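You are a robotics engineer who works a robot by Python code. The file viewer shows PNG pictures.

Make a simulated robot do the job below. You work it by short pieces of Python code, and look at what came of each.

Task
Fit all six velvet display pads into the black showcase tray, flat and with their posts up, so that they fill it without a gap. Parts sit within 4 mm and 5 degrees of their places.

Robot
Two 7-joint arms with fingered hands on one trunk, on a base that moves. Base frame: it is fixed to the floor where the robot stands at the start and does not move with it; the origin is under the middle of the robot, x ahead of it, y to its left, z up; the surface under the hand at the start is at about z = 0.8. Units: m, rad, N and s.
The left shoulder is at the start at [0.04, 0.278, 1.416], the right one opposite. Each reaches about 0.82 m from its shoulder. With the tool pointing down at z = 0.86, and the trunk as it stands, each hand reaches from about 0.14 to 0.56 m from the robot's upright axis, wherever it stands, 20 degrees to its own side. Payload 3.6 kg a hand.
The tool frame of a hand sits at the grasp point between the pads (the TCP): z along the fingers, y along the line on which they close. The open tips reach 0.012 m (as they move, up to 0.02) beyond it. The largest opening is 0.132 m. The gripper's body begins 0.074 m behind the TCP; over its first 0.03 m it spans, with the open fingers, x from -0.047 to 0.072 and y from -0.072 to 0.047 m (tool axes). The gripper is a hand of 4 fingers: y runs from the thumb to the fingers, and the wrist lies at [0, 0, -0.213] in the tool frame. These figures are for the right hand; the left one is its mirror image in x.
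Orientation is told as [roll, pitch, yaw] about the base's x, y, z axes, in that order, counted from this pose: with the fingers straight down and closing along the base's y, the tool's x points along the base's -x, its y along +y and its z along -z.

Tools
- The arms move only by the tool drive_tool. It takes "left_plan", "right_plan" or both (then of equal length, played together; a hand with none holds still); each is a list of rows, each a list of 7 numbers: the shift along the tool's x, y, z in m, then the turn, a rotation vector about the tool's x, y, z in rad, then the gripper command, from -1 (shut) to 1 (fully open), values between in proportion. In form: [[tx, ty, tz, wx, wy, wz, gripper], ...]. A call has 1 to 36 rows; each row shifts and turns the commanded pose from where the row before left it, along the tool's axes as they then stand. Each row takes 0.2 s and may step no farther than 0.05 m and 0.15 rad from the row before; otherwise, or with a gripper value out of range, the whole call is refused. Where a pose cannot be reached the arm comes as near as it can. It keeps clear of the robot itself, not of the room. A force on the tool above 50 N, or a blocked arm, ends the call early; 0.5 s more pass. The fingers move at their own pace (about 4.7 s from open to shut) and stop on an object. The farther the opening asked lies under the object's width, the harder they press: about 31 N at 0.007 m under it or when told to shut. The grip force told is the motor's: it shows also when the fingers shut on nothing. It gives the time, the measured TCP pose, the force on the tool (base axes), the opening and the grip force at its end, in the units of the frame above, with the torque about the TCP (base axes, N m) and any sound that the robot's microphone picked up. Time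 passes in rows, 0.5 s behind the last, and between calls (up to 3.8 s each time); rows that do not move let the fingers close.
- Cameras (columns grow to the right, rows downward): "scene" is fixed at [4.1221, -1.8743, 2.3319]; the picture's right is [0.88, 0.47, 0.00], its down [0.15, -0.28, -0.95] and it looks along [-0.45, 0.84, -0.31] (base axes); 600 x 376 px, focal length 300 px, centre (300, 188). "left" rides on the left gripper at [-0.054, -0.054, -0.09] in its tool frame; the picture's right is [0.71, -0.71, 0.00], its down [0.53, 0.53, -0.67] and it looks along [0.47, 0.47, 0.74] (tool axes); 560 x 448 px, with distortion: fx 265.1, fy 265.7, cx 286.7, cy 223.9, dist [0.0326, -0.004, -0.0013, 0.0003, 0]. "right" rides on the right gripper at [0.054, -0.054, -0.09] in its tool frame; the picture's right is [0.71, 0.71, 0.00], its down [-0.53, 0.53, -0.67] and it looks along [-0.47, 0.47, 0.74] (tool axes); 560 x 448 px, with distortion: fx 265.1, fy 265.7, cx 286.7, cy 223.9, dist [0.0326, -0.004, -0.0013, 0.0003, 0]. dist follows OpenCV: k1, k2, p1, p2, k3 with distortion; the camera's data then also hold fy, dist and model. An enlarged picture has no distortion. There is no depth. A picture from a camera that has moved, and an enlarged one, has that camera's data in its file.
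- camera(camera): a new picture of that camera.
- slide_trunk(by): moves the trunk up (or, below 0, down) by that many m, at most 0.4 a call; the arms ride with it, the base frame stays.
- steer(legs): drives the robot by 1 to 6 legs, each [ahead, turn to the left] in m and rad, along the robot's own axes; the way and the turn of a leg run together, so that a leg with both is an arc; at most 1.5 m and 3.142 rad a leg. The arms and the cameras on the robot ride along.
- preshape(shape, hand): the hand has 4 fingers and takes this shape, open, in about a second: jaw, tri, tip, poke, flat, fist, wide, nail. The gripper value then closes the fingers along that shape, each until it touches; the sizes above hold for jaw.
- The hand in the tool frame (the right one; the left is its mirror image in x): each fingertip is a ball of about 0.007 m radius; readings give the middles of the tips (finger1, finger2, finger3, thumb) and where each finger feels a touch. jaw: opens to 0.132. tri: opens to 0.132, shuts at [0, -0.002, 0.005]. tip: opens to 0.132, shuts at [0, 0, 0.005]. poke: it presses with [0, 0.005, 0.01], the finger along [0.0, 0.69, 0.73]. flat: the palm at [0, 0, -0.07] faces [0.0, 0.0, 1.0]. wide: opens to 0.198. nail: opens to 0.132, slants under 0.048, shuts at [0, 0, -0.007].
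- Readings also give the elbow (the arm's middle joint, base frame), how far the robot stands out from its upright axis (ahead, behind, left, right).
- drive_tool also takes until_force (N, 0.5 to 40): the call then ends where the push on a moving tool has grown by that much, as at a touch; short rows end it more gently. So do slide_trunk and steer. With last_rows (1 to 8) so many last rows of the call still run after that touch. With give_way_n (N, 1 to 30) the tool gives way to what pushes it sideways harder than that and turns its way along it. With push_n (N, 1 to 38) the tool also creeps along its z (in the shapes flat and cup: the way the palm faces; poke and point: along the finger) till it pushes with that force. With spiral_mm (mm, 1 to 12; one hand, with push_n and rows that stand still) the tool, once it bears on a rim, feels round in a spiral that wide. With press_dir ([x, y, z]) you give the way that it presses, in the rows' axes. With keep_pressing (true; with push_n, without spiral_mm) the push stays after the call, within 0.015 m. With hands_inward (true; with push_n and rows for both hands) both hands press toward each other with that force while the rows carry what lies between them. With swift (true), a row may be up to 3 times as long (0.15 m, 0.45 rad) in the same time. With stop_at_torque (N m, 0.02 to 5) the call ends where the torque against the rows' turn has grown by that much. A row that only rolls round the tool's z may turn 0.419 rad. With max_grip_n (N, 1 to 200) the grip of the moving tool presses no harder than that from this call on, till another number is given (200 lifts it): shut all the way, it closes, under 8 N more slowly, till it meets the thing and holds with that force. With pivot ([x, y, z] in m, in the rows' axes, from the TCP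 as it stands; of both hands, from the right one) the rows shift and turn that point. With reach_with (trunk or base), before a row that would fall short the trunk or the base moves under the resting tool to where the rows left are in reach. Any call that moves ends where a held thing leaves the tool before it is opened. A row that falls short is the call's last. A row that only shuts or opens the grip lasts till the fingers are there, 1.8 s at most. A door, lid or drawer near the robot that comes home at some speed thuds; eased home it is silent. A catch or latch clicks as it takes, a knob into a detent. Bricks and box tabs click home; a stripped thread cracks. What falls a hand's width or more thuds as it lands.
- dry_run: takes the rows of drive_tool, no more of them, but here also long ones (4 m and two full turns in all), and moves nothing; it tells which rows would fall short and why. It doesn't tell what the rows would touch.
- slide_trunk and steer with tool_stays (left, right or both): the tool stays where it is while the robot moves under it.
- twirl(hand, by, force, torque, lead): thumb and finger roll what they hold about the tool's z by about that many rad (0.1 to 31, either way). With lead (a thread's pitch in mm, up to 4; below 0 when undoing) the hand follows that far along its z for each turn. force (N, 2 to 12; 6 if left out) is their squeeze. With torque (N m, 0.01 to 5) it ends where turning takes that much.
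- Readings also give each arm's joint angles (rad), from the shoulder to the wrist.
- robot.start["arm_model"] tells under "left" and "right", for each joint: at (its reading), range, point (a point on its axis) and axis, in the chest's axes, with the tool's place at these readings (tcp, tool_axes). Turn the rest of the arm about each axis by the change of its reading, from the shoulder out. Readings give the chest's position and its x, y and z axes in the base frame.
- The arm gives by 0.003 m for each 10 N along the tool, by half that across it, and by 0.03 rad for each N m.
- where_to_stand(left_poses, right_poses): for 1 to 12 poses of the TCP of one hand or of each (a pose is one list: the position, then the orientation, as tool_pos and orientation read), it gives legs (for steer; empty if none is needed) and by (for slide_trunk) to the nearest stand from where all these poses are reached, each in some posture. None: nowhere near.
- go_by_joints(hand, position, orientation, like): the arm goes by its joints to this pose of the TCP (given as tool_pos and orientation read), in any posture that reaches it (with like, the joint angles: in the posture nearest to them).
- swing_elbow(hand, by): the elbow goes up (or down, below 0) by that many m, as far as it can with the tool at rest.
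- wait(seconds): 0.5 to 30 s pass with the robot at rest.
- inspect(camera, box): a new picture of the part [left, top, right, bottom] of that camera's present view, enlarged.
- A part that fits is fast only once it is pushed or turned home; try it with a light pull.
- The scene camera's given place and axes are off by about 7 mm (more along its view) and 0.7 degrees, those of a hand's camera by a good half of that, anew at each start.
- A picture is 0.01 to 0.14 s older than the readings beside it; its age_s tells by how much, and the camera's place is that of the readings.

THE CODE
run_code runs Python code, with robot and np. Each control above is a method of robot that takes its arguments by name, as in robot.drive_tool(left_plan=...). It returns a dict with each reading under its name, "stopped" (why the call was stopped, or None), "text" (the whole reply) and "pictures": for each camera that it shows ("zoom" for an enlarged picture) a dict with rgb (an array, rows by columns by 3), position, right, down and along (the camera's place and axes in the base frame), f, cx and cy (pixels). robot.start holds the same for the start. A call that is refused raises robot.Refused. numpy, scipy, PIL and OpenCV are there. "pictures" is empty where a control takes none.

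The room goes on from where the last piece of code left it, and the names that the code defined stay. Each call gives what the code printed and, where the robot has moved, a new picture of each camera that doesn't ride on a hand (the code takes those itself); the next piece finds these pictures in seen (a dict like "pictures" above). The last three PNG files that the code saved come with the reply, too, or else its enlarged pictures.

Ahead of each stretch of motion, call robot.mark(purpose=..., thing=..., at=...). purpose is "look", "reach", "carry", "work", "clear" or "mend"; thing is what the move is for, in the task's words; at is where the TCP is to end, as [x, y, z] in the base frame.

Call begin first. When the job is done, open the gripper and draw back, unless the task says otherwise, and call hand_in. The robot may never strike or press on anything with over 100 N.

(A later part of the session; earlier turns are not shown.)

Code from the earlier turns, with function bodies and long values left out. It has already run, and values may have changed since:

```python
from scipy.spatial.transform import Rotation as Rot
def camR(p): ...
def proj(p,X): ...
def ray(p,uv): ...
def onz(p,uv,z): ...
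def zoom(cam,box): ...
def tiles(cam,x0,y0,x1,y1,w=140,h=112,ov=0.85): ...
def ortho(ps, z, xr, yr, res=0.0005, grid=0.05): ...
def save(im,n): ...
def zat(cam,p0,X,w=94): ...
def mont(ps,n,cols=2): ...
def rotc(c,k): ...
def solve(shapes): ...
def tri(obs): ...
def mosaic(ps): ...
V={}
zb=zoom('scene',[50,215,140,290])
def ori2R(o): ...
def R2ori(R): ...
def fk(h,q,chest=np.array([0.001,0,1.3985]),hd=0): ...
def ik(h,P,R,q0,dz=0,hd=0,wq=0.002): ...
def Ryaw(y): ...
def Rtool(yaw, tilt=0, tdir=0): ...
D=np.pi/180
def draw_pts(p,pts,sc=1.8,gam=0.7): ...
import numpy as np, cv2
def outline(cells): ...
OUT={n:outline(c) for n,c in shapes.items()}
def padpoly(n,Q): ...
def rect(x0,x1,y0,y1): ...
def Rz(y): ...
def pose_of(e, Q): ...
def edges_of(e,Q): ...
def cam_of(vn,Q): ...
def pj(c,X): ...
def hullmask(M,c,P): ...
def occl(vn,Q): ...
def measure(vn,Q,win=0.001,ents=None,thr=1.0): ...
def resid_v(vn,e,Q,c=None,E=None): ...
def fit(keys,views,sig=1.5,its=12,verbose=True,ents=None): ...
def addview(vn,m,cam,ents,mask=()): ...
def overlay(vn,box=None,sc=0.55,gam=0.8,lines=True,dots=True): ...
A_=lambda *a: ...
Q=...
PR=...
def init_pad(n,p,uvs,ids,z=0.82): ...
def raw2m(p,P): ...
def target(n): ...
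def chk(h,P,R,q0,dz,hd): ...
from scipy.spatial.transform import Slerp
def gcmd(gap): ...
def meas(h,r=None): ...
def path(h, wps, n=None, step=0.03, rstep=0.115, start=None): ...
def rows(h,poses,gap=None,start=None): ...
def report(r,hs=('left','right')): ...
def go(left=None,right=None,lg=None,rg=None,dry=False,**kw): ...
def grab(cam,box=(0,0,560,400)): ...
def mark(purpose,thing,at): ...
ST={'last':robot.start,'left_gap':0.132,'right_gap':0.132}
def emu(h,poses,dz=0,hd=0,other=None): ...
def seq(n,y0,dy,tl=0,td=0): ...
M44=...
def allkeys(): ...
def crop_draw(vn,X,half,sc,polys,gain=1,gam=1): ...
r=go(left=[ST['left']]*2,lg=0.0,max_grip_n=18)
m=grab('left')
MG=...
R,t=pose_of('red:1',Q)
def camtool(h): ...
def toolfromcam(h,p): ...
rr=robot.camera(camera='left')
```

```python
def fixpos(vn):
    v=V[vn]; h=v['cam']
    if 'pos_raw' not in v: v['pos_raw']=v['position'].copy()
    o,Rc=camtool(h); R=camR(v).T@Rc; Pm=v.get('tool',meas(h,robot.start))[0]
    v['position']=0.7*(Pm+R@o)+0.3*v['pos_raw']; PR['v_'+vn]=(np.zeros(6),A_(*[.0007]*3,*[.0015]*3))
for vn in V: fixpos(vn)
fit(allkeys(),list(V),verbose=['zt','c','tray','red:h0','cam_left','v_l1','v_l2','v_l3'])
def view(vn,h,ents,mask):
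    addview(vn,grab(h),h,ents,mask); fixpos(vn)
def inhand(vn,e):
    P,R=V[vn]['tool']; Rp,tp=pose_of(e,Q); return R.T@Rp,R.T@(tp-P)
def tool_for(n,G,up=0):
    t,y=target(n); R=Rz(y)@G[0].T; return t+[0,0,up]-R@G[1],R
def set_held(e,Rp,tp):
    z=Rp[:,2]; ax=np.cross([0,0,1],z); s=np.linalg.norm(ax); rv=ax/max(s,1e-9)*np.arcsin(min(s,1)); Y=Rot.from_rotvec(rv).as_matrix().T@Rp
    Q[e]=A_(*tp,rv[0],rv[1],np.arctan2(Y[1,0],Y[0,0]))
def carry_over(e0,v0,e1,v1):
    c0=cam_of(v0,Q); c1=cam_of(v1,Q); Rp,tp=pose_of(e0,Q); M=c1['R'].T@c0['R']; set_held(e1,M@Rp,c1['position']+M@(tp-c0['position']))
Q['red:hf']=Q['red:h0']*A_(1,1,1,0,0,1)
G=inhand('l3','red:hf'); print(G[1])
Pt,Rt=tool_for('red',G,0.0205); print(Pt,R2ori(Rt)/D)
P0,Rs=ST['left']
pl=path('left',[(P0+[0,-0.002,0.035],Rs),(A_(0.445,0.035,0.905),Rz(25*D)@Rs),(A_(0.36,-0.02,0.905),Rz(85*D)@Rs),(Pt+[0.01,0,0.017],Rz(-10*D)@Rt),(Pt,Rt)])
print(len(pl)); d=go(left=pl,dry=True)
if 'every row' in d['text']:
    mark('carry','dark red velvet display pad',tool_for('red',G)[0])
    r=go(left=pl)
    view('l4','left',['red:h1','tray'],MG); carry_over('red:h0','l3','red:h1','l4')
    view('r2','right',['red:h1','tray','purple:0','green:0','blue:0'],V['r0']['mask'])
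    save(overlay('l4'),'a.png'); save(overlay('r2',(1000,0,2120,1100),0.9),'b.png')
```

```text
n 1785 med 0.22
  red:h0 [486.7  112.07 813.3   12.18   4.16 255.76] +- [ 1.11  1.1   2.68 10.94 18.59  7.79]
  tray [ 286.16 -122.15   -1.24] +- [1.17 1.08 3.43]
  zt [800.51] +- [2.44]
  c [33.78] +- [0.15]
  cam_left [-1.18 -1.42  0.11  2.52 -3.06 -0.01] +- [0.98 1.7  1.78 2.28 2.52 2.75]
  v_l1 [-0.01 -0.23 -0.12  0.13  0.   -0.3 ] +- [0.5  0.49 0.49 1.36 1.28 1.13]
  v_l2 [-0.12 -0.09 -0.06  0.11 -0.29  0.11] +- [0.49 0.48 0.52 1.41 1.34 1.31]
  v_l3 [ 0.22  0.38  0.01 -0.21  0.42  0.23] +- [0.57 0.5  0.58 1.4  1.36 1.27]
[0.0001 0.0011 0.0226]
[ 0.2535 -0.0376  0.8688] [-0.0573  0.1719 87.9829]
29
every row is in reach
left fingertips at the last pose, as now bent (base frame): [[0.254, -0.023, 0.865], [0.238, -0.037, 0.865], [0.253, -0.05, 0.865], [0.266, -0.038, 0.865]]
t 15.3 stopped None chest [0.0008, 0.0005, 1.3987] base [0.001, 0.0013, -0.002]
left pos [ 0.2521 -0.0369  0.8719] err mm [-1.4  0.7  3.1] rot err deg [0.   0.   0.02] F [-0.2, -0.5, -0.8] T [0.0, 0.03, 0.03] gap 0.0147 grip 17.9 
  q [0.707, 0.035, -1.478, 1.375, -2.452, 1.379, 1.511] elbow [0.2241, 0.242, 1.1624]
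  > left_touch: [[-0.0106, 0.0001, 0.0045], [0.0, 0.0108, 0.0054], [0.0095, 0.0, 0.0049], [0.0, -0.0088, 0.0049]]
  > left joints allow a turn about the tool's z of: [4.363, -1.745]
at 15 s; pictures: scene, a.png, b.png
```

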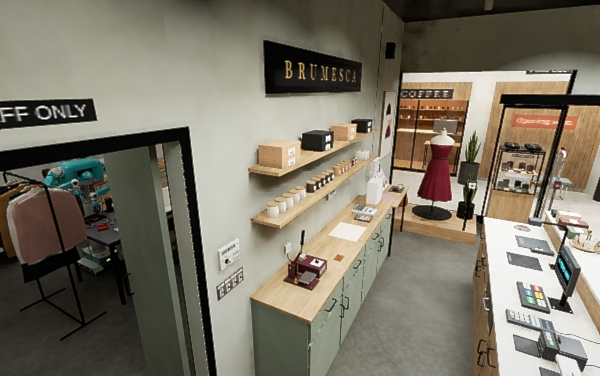

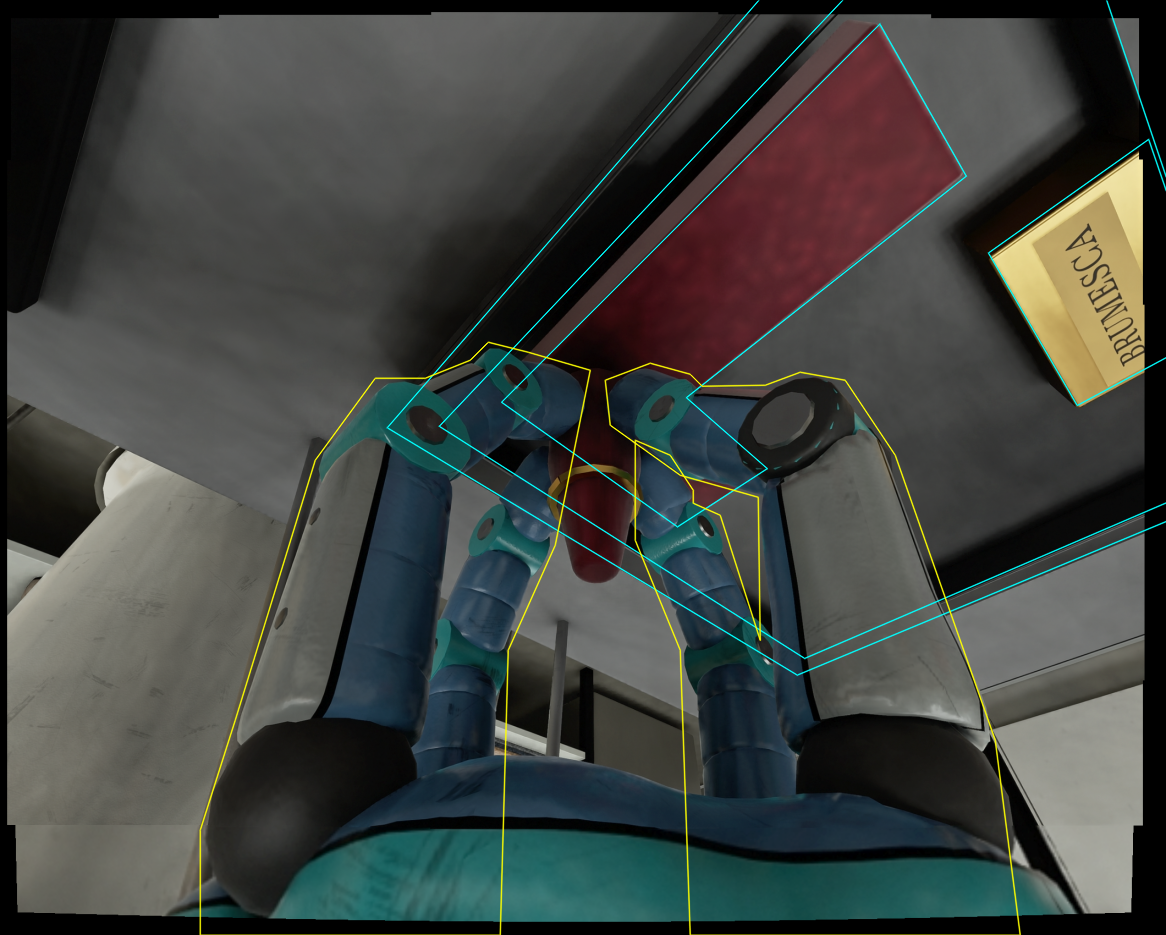

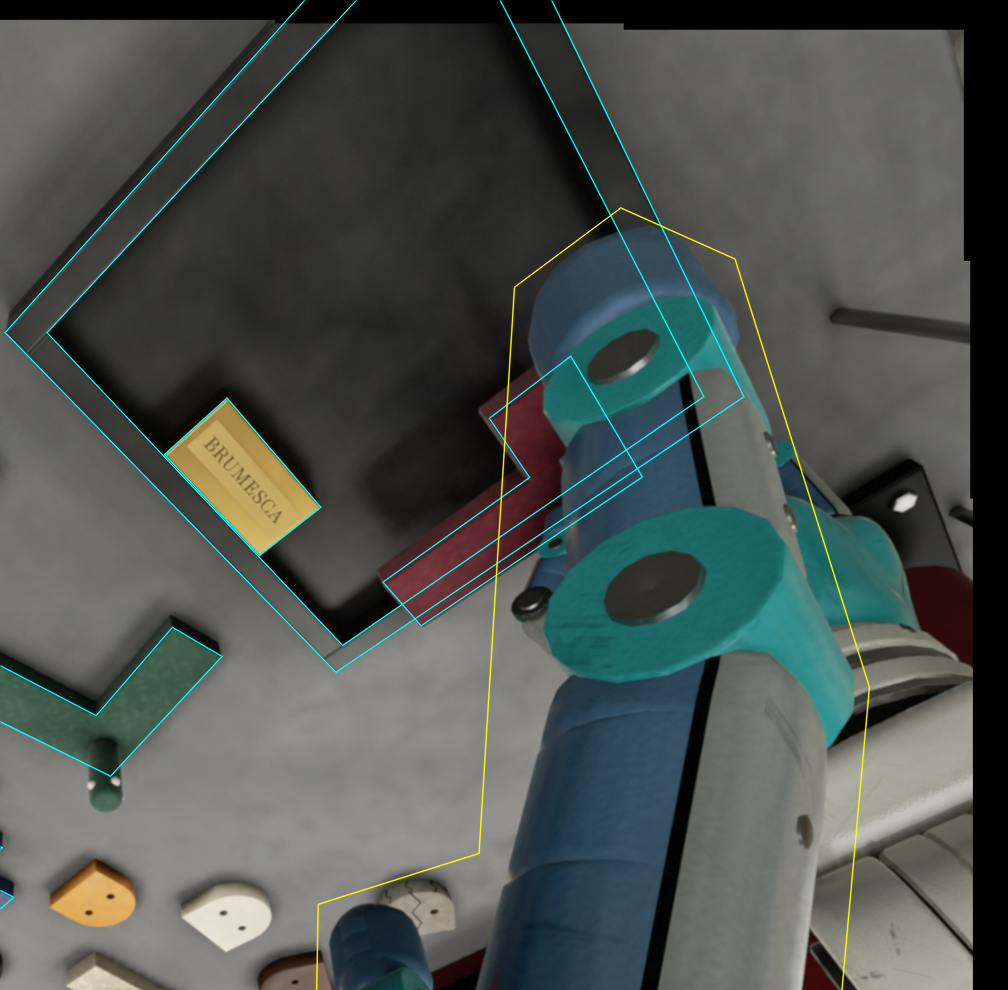

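```python
def padoff(e):
    n=e.split(':')[0]; t,y=target(n); Rp,tp=pose_of(e,Q); rv=Rot.from_matrix(Rp@Rz(y).T).as_rotvec()
    P=np.c_[padpoly(n,Q),np.full(len(OUT[n][0]),-Q['th'][0])]; dd=(P@Rp.T+tp)-(P@Rz(y).T+t)
    print(e,'off mm',np.round((tp-t)*1000,2),'rot deg',np.round(rv/D,2),'corner range',np.round(dd.min(0)*1000,1),np.round(dd.max(0)*1000,1)); return tp-t,rv
for win in (0.0015,0.001,0.0006):
    for vn in ('l4','r2'): measure(vn,Q,win)
    fit(allkeys(),list(V),verbose=['zt','th','c','g','ab','w','hr','pl','tray','red:h1','cam_left','cam_right','v_l4','v_r2'] if win<0.0007 else False)
padoff('red:h1')
save(overlay('l4',(600,0,2120,1300),0.8,0.5),'a.png'); save(overlay('r2',(1150,350,1650,800),2,0.6),'b.png')
```

```text
n 2431 med 0.23
  red:h1 [  252.1    -36.45   848.47   -16.28     4.24 -3133.22] +- [ 0.66  0.67  2.47  8.02 11.58  5.44]
  tray [ 286.35 -122.66   -0.44] +- [0.7  0.66 3.23]
  zt [800.6] +- [2.39]
  th [12.96] +- [0.14]
  c [33.75] +- [0.13]
  g [0.77] +- [0.06]
  ab [ 85.28 101.94] +- [0.36 0.43]
  w [11.47] +- [0.1]
  hr [25.49] +- [0.53]
  pl [51.57 84.65 33.21 25.31] +- [0.26 0.41 0.21 0.58]
  cam_left [-1.38 -1.72 -0.21  2.8  -2.68 -0.18] +- [0.58 1.54 1.7  1.83 2.27 2.62]
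  cam_right [-2.37 -0.09 -1.44  4.19 -2.16 -3.07] +- [1.41 1.71 1.97 1.88 2.69 2.84]
  v_l4 [-0.13 -0.08 -0.09  0.25 -0.36  0.34] +- [0.65 0.58 0.58 1.37 1.38 1.37]
  v_r2 [ 0.01 -0.02 -0.04  0.04 -0.07 -0.31] +- [0.52 0.51 0.44 1.1  1.12 1.05]
red:h1 off mm [-0.54  1.83 22.71] rot deg [-0.93  0.25  0.51] corner range [-0.7  1.5 22.1] [-0.2  2.4 23.6]
at 15 s; pictures: a.png, b.png
```

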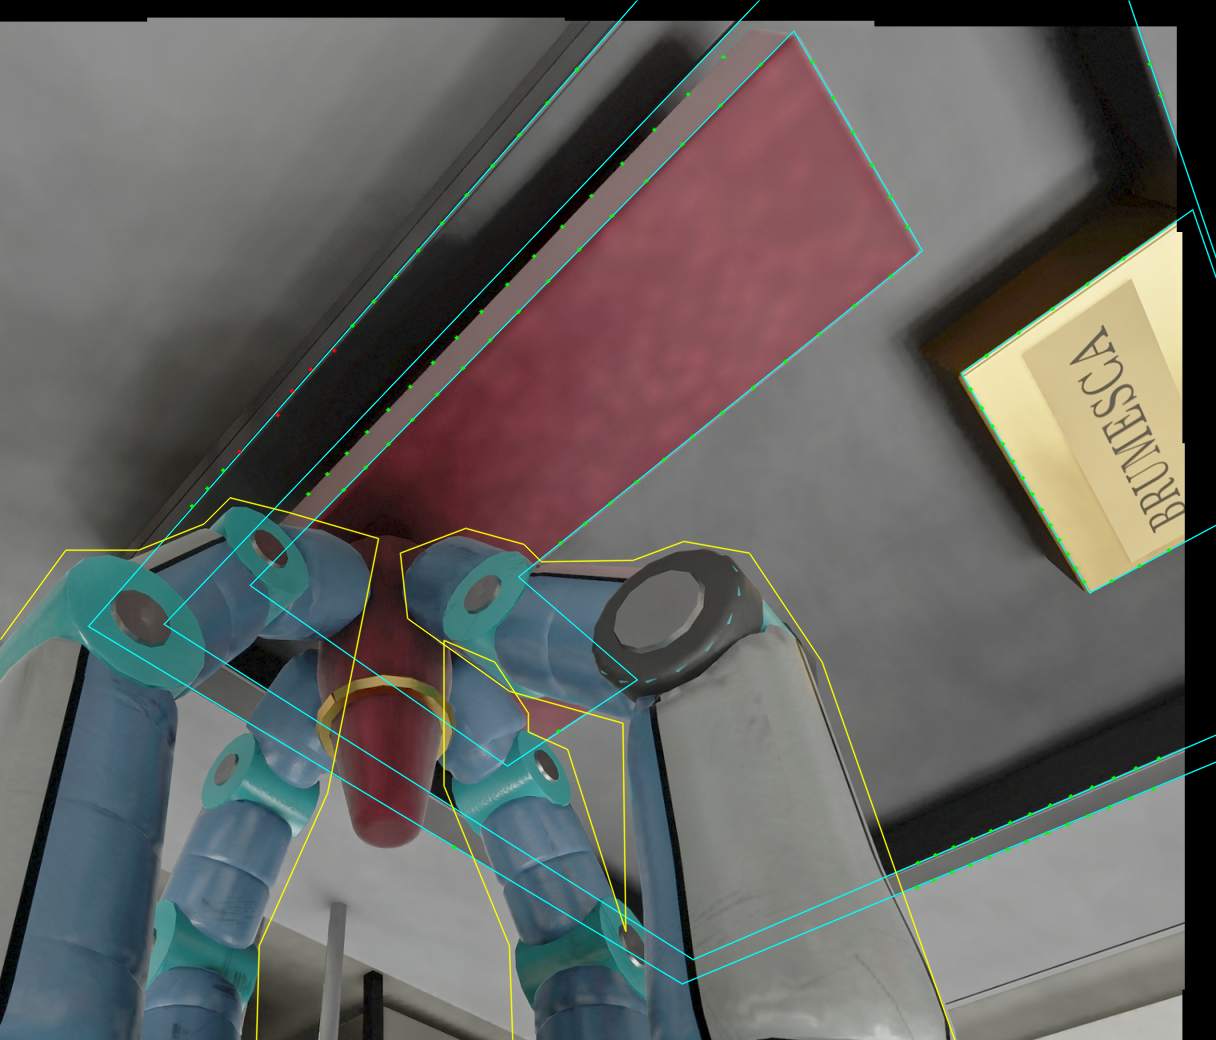

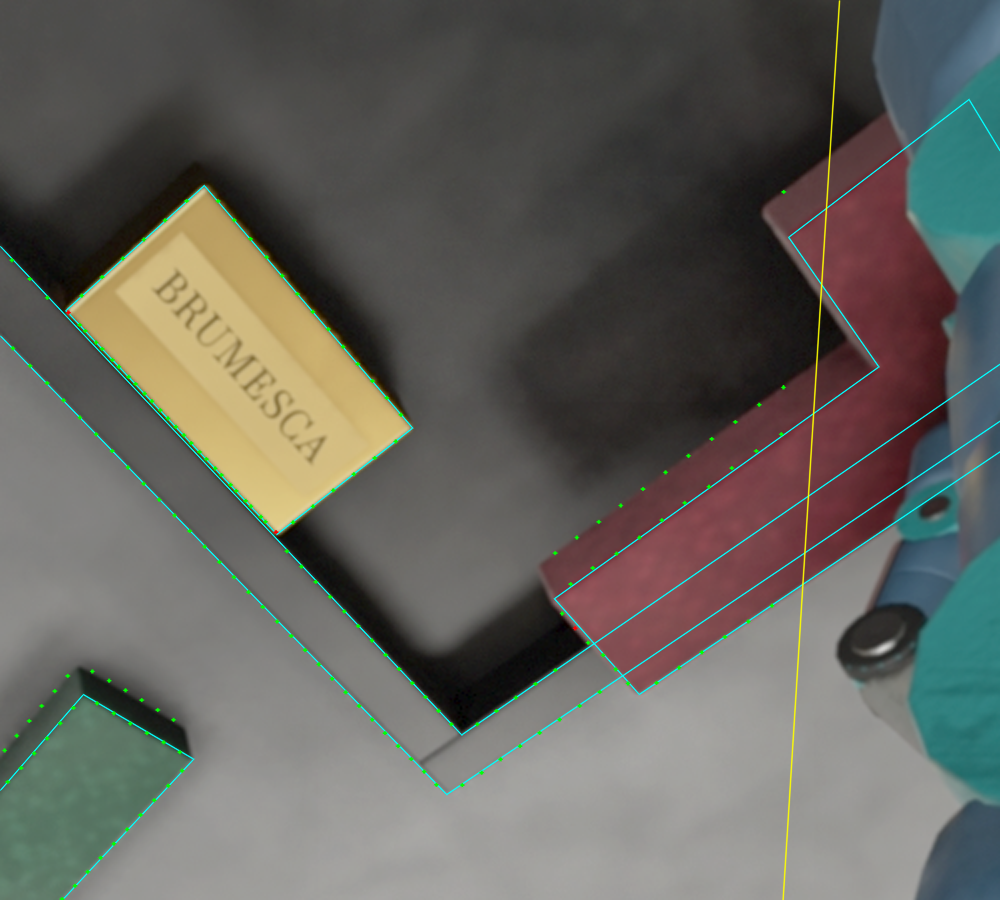

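```python
def corrected(h,e,up,tiltgain=0.5,bias=(0,0)):
    d,rv=padoff(e); Rp,tp=pose_of(e,Q); C=Rot.from_rotvec(-rv*A_(tiltgain,tiltgain,1)).as_matrix()
    Pm=meas(h)[0]; Pn=tp-d+[bias[0],bias[1],up]+C@(Pm-tp)
    return ST[h][0]+(Pn-Pm),C@ST[h][1]
def refit(vns,keys,wins=(0.0015,0.0008,0.0005),verbose=False):
    for win in wins:
        for vn in vns: measure(vn,Q,win)
        fit(keys+['v_'+v for v in vns],vns,verbose=verbose and win==wins[-1],sig=1.5 if win<0.002 else 4)
P1,R1=corrected('left','red:h1',0.0155)
r=go(left=path('left',[(P1,R1)],n=3),until_force=4)
view('l5','left',['red:h2','tray'],MG); carry_over('red:h1','l4','red:h2','l5')
view('r3','right',['red:h2','tray','purple:0','green:0'],V['r0']['mask'])
refit(['l5','r3'],['red:h2'],verbose=True); padoff('red:h2')
save(overlay('l5',(600,0,2120,1300),0.7,0.5),'a.png')
```

```text
red:h1 off mm [-0.54  1.83 22.71] rot deg [-0.93  0.25  0.51] corner range [-0.7  1.5 22.1] [-0.2  2.4 23.6]
t 16.4 stopped None chest [0.0008, 0.0003, 1.3987] base [0.001, 0.0013, -0.002]
left pos [ 0.252  -0.0394  0.8636] err mm [-2.   0.2  2. ] rot err deg [0.17 0.27 0.07] F [0.4, 0.5, -0.7] T [0.02, 0.01, 0.03] gap 0.0147 grip 18.0 
  q [0.705, 0.014, -1.484, 1.326, -2.445, 1.363, 1.487] elbow [0.2245, 0.2355, 1.1609]
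  > left_touch: [[-0.0101, 0.0001, 0.0053], [-0.0001, 0.0104, 0.0046], [0.0105, -0.0007, 0.0053], [0.0, -0.0085, 0.005]]
  > left joints allow a turn about the tool's z of: [4.189, -1.745]
n 556 med 0.25
  red:h2 [ 252.94  -38.15  840.81   -6.1     9.86 3141.59] +- [ 0.19  0.24  0.63  7.59 10.49  4.03]
  v_l5 [ 0.07 -0.17 -0.74  0.28 -0.01 -0.06] +- [0.22 0.29 0.21 1.2  1.23 1.29]
  v_r3 [ 0.02 -0.06  0.03 -0.   -0.09 -0.42] +- [0.43 0.41 0.26 0.97 0.95 0.82]
red:h2 off mm [ 0.3   0.12 15.05] rot deg [-0.35  0.57  0.03] corner range [ 0.2  0.  14.1] [ 0.2  0.1 15.5]
at 16 s; pictures: scene, a.png
```

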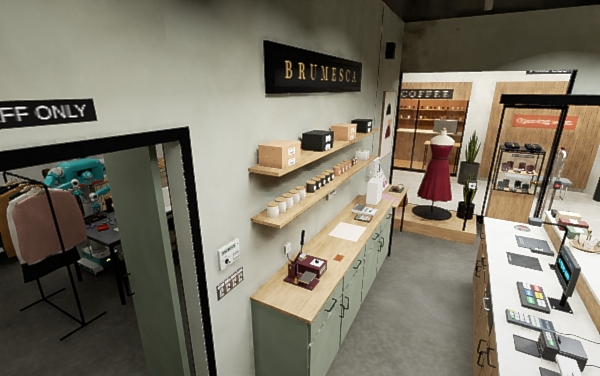

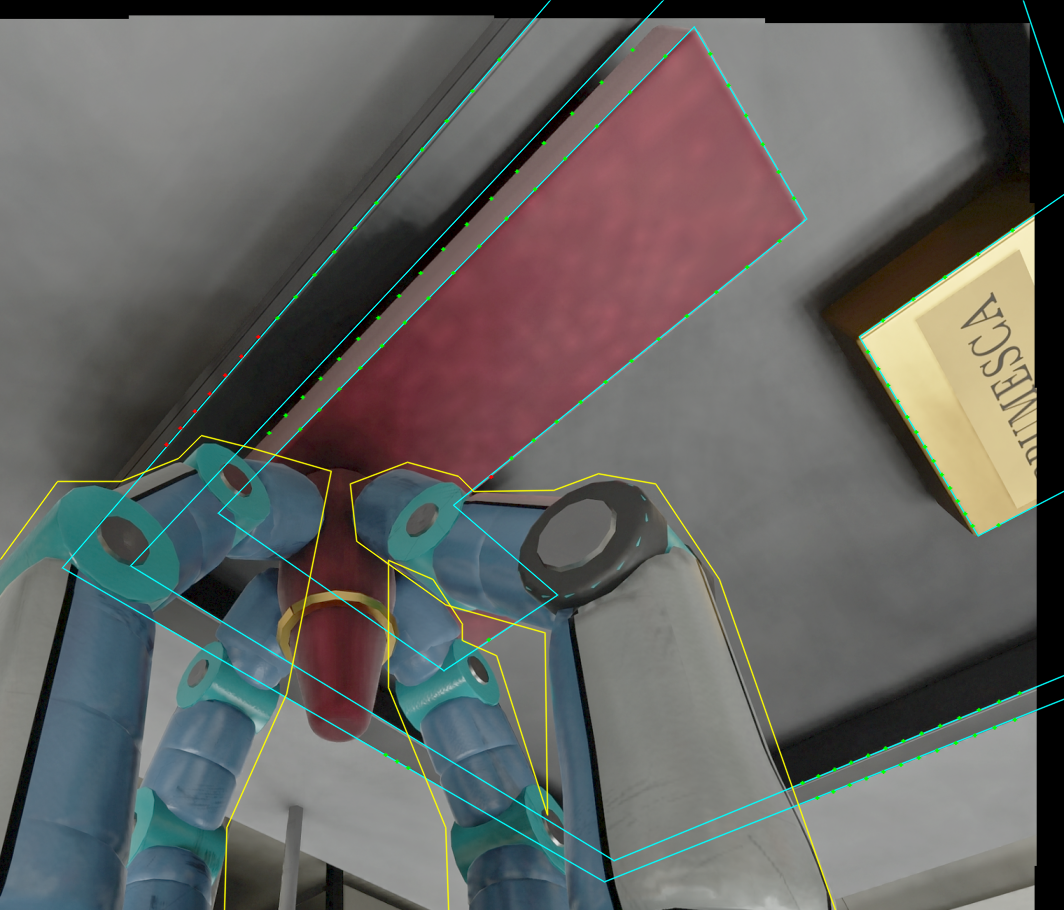

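```python
def line(h,P1,R1,fr):
    P0,R0_=ST[h]; s=Slerp([0,1],Rot.from_matrix(np.array([R0_,R1]))); return [(P0+(P1-P0)*f,s(f).as_matrix()) for f in fr]
P1,R1=corrected('left','red:h2',-0.002,0.3)
r=go(left=line('left',P1,R1,[0.25,0.5,0.7,0.82,0.91,1]),until_force=3)
view('l6','left',['red:h3','tray'],MG); carry_over('red:h2','l5','red:h3','l6')
view('r4','right',['red:h3','tray','purple:0','green:0'],V['r0']['mask'])
refit(['l6','r4'],['red:h3'],wins=(0.001,0.0006,0.0005),verbose=True); padoff('red:h3')
save(overlay('l6',(600,0,2120,1300),0.7,0.5),'a.png')
```

```text
red:h2 off mm [ 0.3   0.12 15.05] rot deg [-0.35  0.57  0.03] corner range [ 0.2  0.  14.1] [ 0.2  0.1 15.5]
t 18.3 stopped stopped in row 6 (left hand): the force on the tool changed by as much as was asked; the commanded pose now lies on the row's line, as far along as the tool got chest [0.0008, 0.0003, 1.3987] base [0.001, 0.0013, -0.002]
left pos [ 0.2541 -0.039   0.8471] err mm [0. 0. 0.] rot err deg [0. 0. 0.] F [0.4, -1.3, 1.3] T [-0.07, 0.0, -0.02] gap 0.0147 grip 17.9 
  q [0.691, -0.009, -1.501, 1.26, -2.463, 1.319, 1.473] elbow [0.216, 0.2298, 1.1584]
  > left_touch: [[-0.0106, 0.0002, 0.0056], [0.0004, 0.0105, 0.0054], [0.0099, 0.0001, 0.0045], [0.0004, -0.009, 0.0057]]
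  > left joints allow a turn about the tool's z of: [3.84, -1.571]
  > stopped in row 6 (left hand): the force on the tool changed by as much as was asked; the commanded pose now lies on the row's line, as far along as the tool got
n 533 med 0.23
  red:h3 [ 253.3   -38.78  825.86   19.09    1.85 3136.13] +- [ 0.18  0.25  0.57 10.37  9.44  4.27]
  v_l6 [-0.22  0.72 -0.57 -0.51 -0.27  0.26] +- [0.22 0.3  0.24 1.33 1.29 1.36]
  v_r4 [-0.01 -0.06 -0.06 -0.02  0.02 -0.35] +- [0.42 0.41 0.26 0.97 0.95 0.81]
red:h3 off mm [ 0.66 -0.5   0.1 ] rot deg [ 1.09  0.11 -0.29] corner range [ 0.4 -0.7 -0.9] [ 0.7 -0.2  0.4]
at 18 s; pictures: scene, a.png
```

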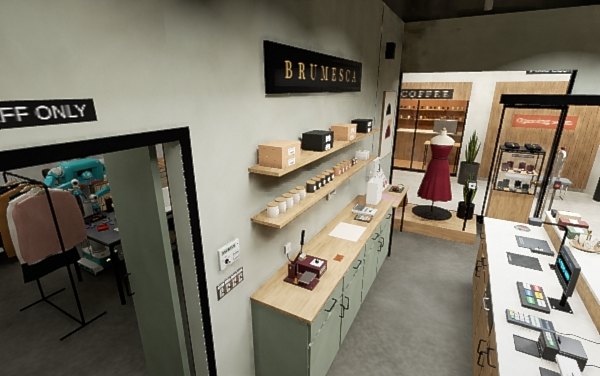

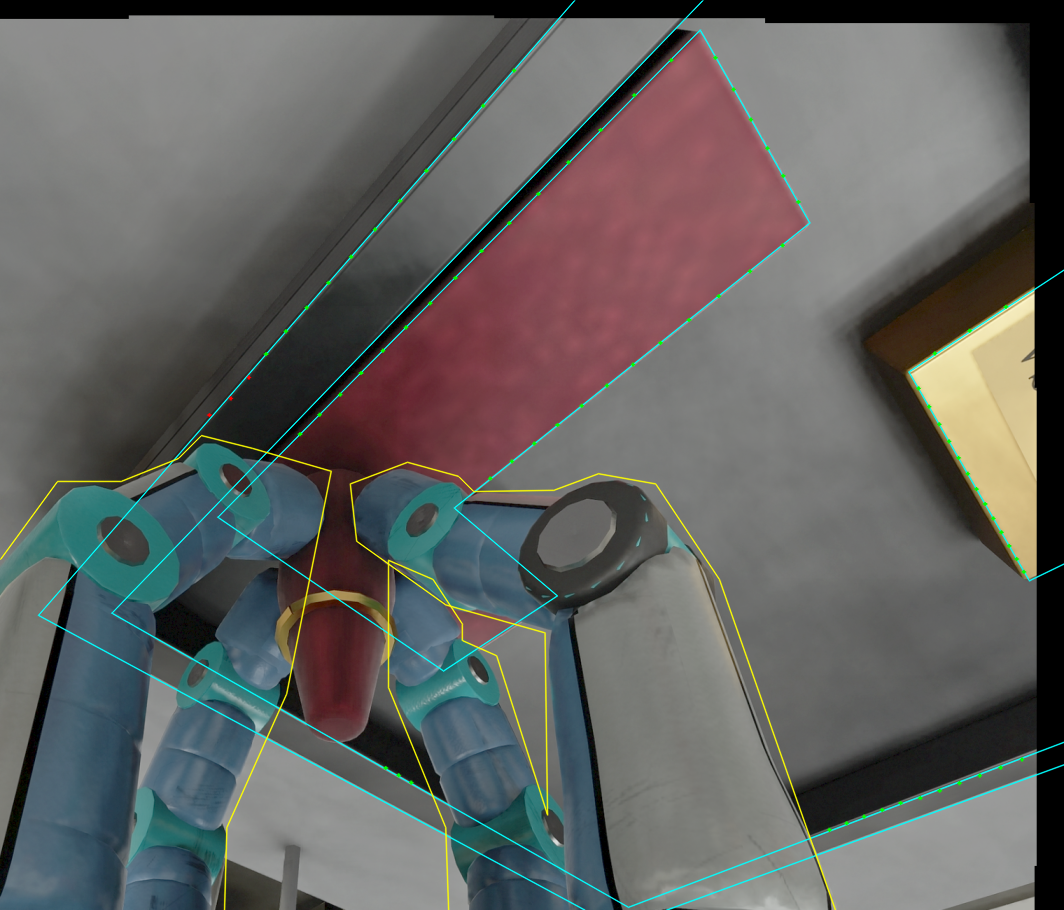

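```python
ST['left']=(A_(P1[0],P1[1],meas('left')[0][2]),R1)
HD=-22*D
pb=Q['blue:0']; Rb=Rtool(pb[2],15*D,150*D)
Pw=Rz(-HD)@A_(pb[0]-0.02,pb[1],1.11); Rw=Rz(-HD)@Rb; print(Pw)
P0,Rs=ST['left']
pl=path('left',[(P0+[0,0,0.06],Rs),(A_(0.39,-0.03,1.03),Rz(-25*D)@Rs),(A_(0.52,0.06,1.10),Rtool(45*D,8*D,170*D)),(Pw,Rw)],n=20)
pp=Q['purple:0']; Rg=Rtool(pp[2])
pr=path('right',[(A_(pp[0],pp[1],0.985),Rg)],n=20)
d=go(left=pl,right=pr,lg=0.045,rg=0.045,dry=True)
if 'every row' in d['text']:
    mark('clear','dark red velvet display pad',Pw)
    r=go(left=[ST['left']],lg=0.045)
    mark('reach','purple velvet display pad',[pp[0],pp[1],0.835])
    r=go(left=pl,right=pr,lg=0.045,rg=0.045)
    Q['red:in']=A_(*Q['red:h3'][[0,1,5]])
    view('r5','right',['purple:0','green:0','blue:0','tray'],M44)
    view('l7','left',['pink:0','red:in','tray'],M44)
    save(overlay('r5'),'a.png'); save(overlay('l7'),'b.png')
```

```text
[0.5793 0.1842 1.11  ]
every row is in reach
left fingertips at the last pose, as now bent (base frame): [[0.592, 0.191, 1.108], [0.574, 0.196, 1.103], [0.569, 0.178, 1.102], [0.586, 0.172, 1.107]]
right fingertips at the last pose, as now bent (base frame): [[0.408, -0.246, 0.981], [0.483, -0.177, 0.981], [0.552, -0.252, 0.981], [0.477, -0.322, 0.981]]
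t 19.6 stopped None chest [0.0008, 0.0004, 1.3987] base [0.001, 0.0013, -0.002]
left pos [ 0.2539 -0.0391  0.8469] err mm [ 0.2  0.6 -0.2] rot err deg [0.23 0.15 0.04] F [0.0, 0.4, -0.3] T [-0.02, 0.0, -0.04] gap 0.0441 grip 0.1 
  q [0.691, -0.01, -1.501, 1.258, -2.461, 1.321, 1.473] elbow [0.2175, 0.2285, 1.1568]
  > left_mean force: [0.2, -0.43, 0.63]
  > right_mean force: [0.28, 0.11, -0.29]
  > left joints allow a turn about the tool's z of: [3.84, -1.571]
t 23.4 stopped stopped in row 12 (right hand): the arm was blocked (forearm on something outside); the commanded pose is now the measured one chest [-0.0011, 0.0009, 1.3979] base [0.0011, 0.0013, -0.002]
left pos [ 0.4097 -0.0229  1.0449] err mm [0. 0. 0.] rot err deg [0. 0. 0.] F [-0.4, 0.0, 0.0] T [0.03, -0.01, -0.01] gap 0.0442 grip 0.2 
  q [1.138, 0.176, -1.227, 1.381, -2.047, 1.548, 0.84] elbow [0.3212, 0.2528, 1.2779]
right pos [ 0.4065 -0.2499  1.0449] err mm [0. 0. 0.] rot err deg [0. 0. 0.] F [0.0, -0.2, 0.9] T [-0.02, 0.01, 0.0] gap 0.0459 grip 0.0 
  q [0.654, 0.801, -0.792, 1.859, 1.042, -1.695, -0.593] elbow [0.219, -0.4683, 1.242]
  > left joints allow a turn about the tool's z of: [3.84, -2.443]
  > right joints allow a turn about the tool's z of: [3.84, -2.443]
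  > the right forearm leant on something, up to 54 N
  > hardest press of base, trunk or arm so far: 52 N
  > stops so far: 1
  > stopped in row 12 (right hand): the arm was blocked (forearm on something outside); the commanded pose is now the measured one
at 23 s; hardest press of base, trunk or arm so far: 52 N; pictures: scene, a.png, b.png
```

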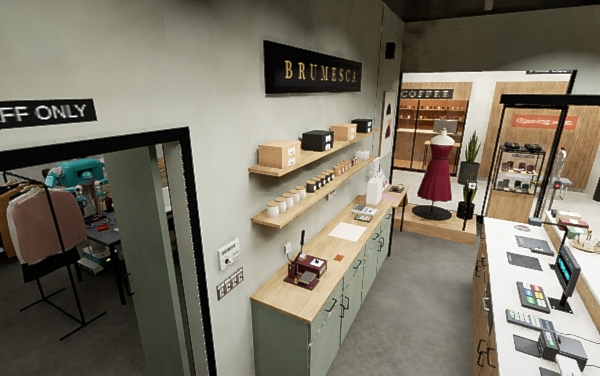

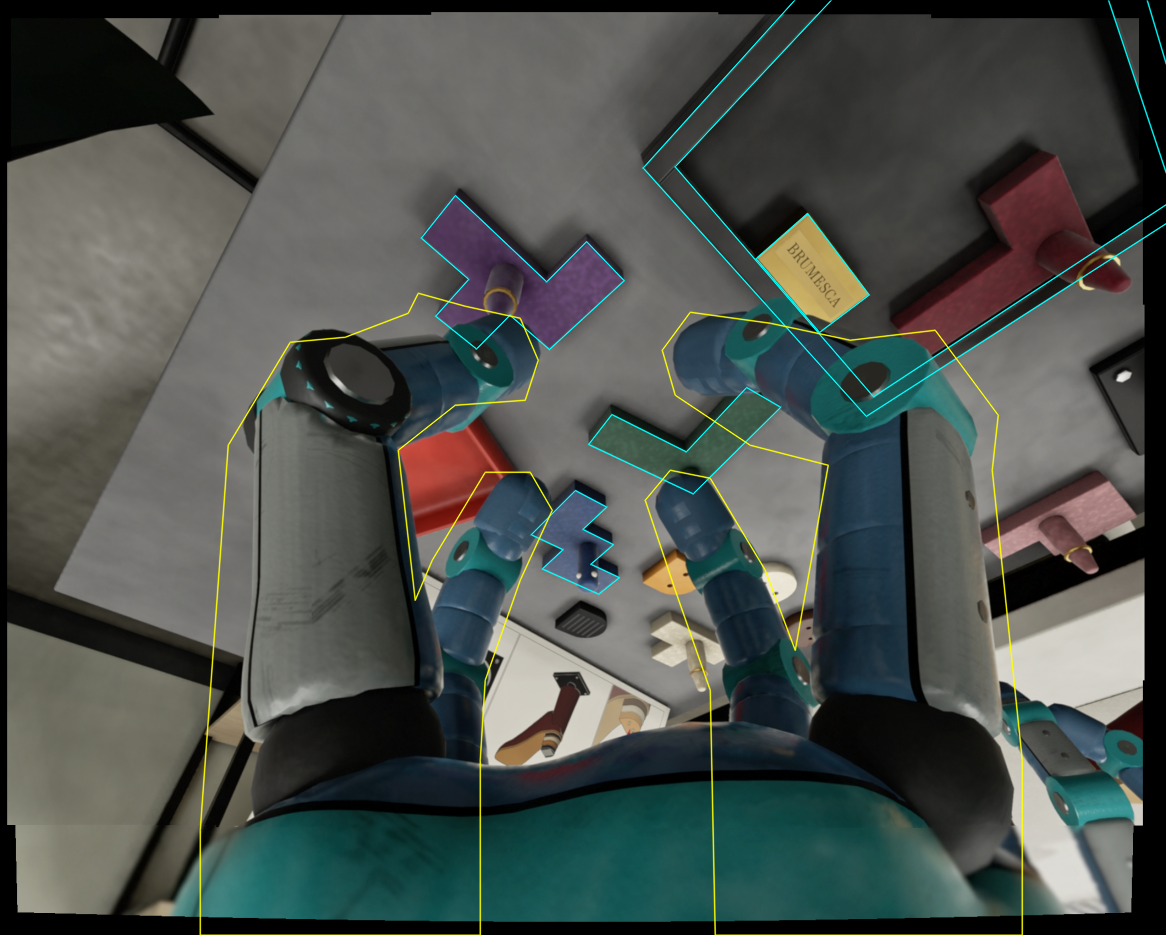

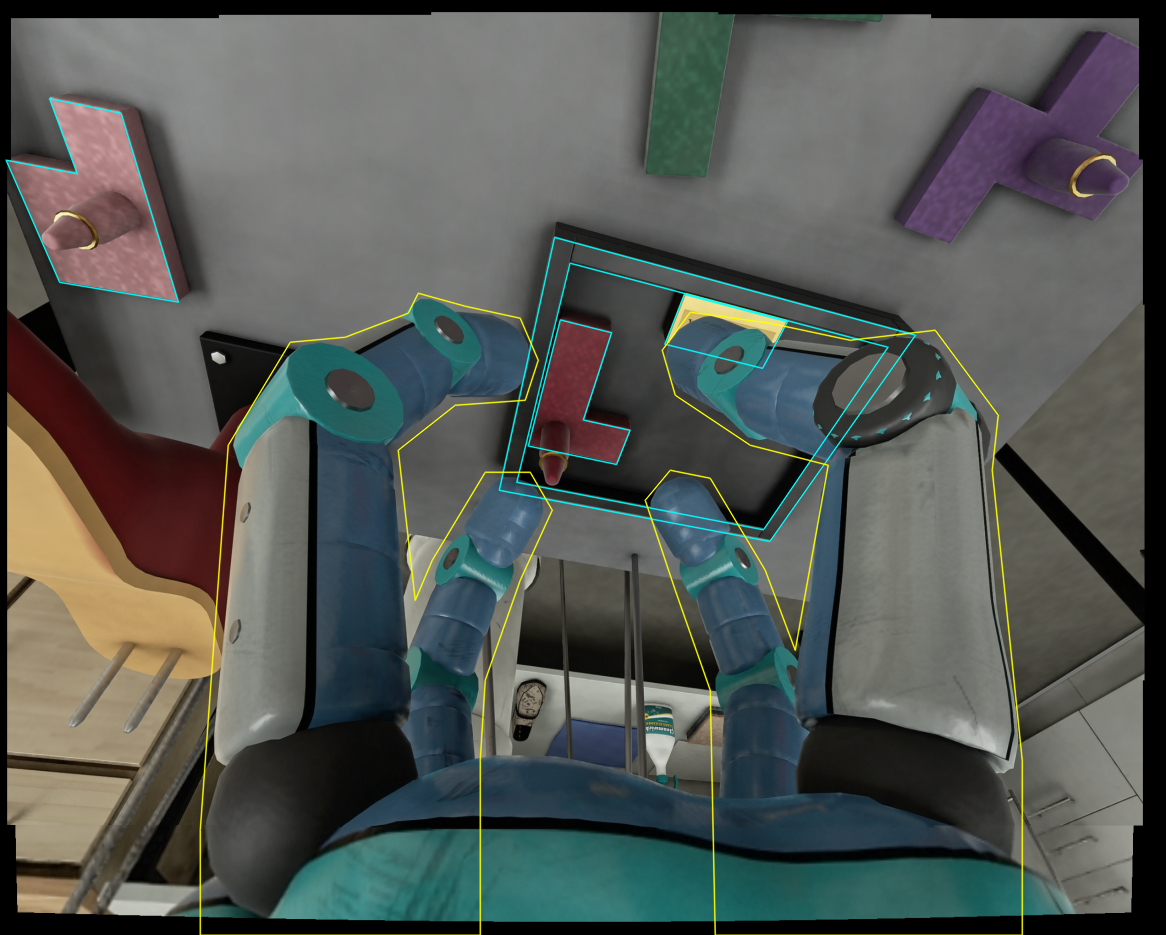

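```python
print(ST['last']['text'])
print('garment corner',tri([(cam_of('r1',Q),A_(208,128)/0.55),(cam_of('r5',Q),A_(213,114)/0.55),(zb,A_(413-20,398)/1.8)]))
zc=zoom('scene',[0,150,110,230])
pts=[]
for h in ('left','right'):
    p,R,J=fk(h,ST['last'][h+'_joint angles']); pts+=[(h[0]+str(i+1),J[i]) for i in (1,3,4,5)]+[(h[0]+'tcp',p)]; print(h,J)
save(draw_pts(zc,pts),'a.png')
save(draw_pts(zoom('scene',[0,160,140,345]),[]),'b.png')
save(draw_pts(zoom('left',[440,150,560,448]),pts),'c.png')
```

```text
clock: 23.4
left_tool_pos: [0.4097, -0.0229, 1.0449]
left_orientation: [-0.018, -0.014, 1.047]
left_contact_force: [-0.4, 0.0, 0.0]
left_wrist_torque: [0.03, -0.01, -0.01]
left_finger_gap: 0.0442
left_finger_force: 0.2
left_shape: jaw
left_fingertips: [[-0.0299, 0.0002, 0.0052], [0.0005, 0.0283, 0.0049], [0.0283, 0.0001, 0.0057], [-0.0003, -0.0292, 0.0052]]
left_joint angles: [1.138, 0.176, -1.227, 1.381, -2.047, 1.548, 0.84]
left_elbow: [0.3212, 0.2528, 1.2779]
right_tool_pos: [0.4065, -0.2499, 1.0449]
right_orientation: [-0.001, 0.013, -0.03]
right_contact_force: [0.0, -0.2, 0.9]
right_wrist_torque: [-0.02, 0.01, 0.0]
right_finger_gap: 0.0459
right_finger_force: 0.0
right_shape: jaw
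right_fingertips: [[0.0275, 0.0003, 0.0056], [0.0003, 0.0291, 0.0042], [-0.0293, 0.0002, 0.0044], [-0.0004, -0.0293, 0.0051]]
right_joint angles: [0.654, 0.801, -0.792, 1.859, 1.042, -1.695, -0.593]
right_elbow: [0.219, -0.4683, 1.242]
left joints allow a turn about the tool's z of: [3.84, -2.443]
right joints allow a turn about the tool's z of: [3.84, -2.443]
the right forearm leant on something, up to 54 N
trunk travel left (down, up): [-0.675, 0.0]
robot x, y, heading: [0.0011, 0.0013, -0.002]
stands out: [0.51, 0.25, 0.346, 0.545]
chest position: [-0.0011, 0.0009, 1.3979]
chest axes: [[1.0, 0.0001, 0.0012], [-0.0001, 1.0, -0.0007], [-0.0012, 0.0007, 1.0]]
hardest press of base, trunk or arm so far: 52 N
stops so far: 1
stopped in row 12 (right hand): the arm was blocked (forearm on something outside); the commanded pose is now the measured one
garment corner (array([ 0.6353, -0.4873,  0.5693]), [0.0045, 0.0028, 0.0073])
left [[ 0.0198  0.2146  1.4   ]
 [ 0.038   0.2792  1.4112]
 [ 0.1224  0.2796  1.3706]
 [ 0.3202  0.2516  1.2778]
 [ 0.3648  0.167   1.2631]
 [ 0.4049 -0.0246  1.2593]
 [ 0.4062 -0.0245  1.2043]]
right [[ 0.0198 -0.2145  1.4   ]
 [ 0.0321 -0.2813  1.404 ]
 [ 0.082  -0.3435  1.3551]
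 [ 0.2209 -0.47    1.2399]
 [ 0.296  -0.409   1.2357]
 [ 0.4099 -0.2514  1.2582]
 [ 0.4091 -0.2515  1.2032]]
at 23 s; hardest press of base, trunk or arm so far: 52 N; pictures: a.png, b.png, c.png
```

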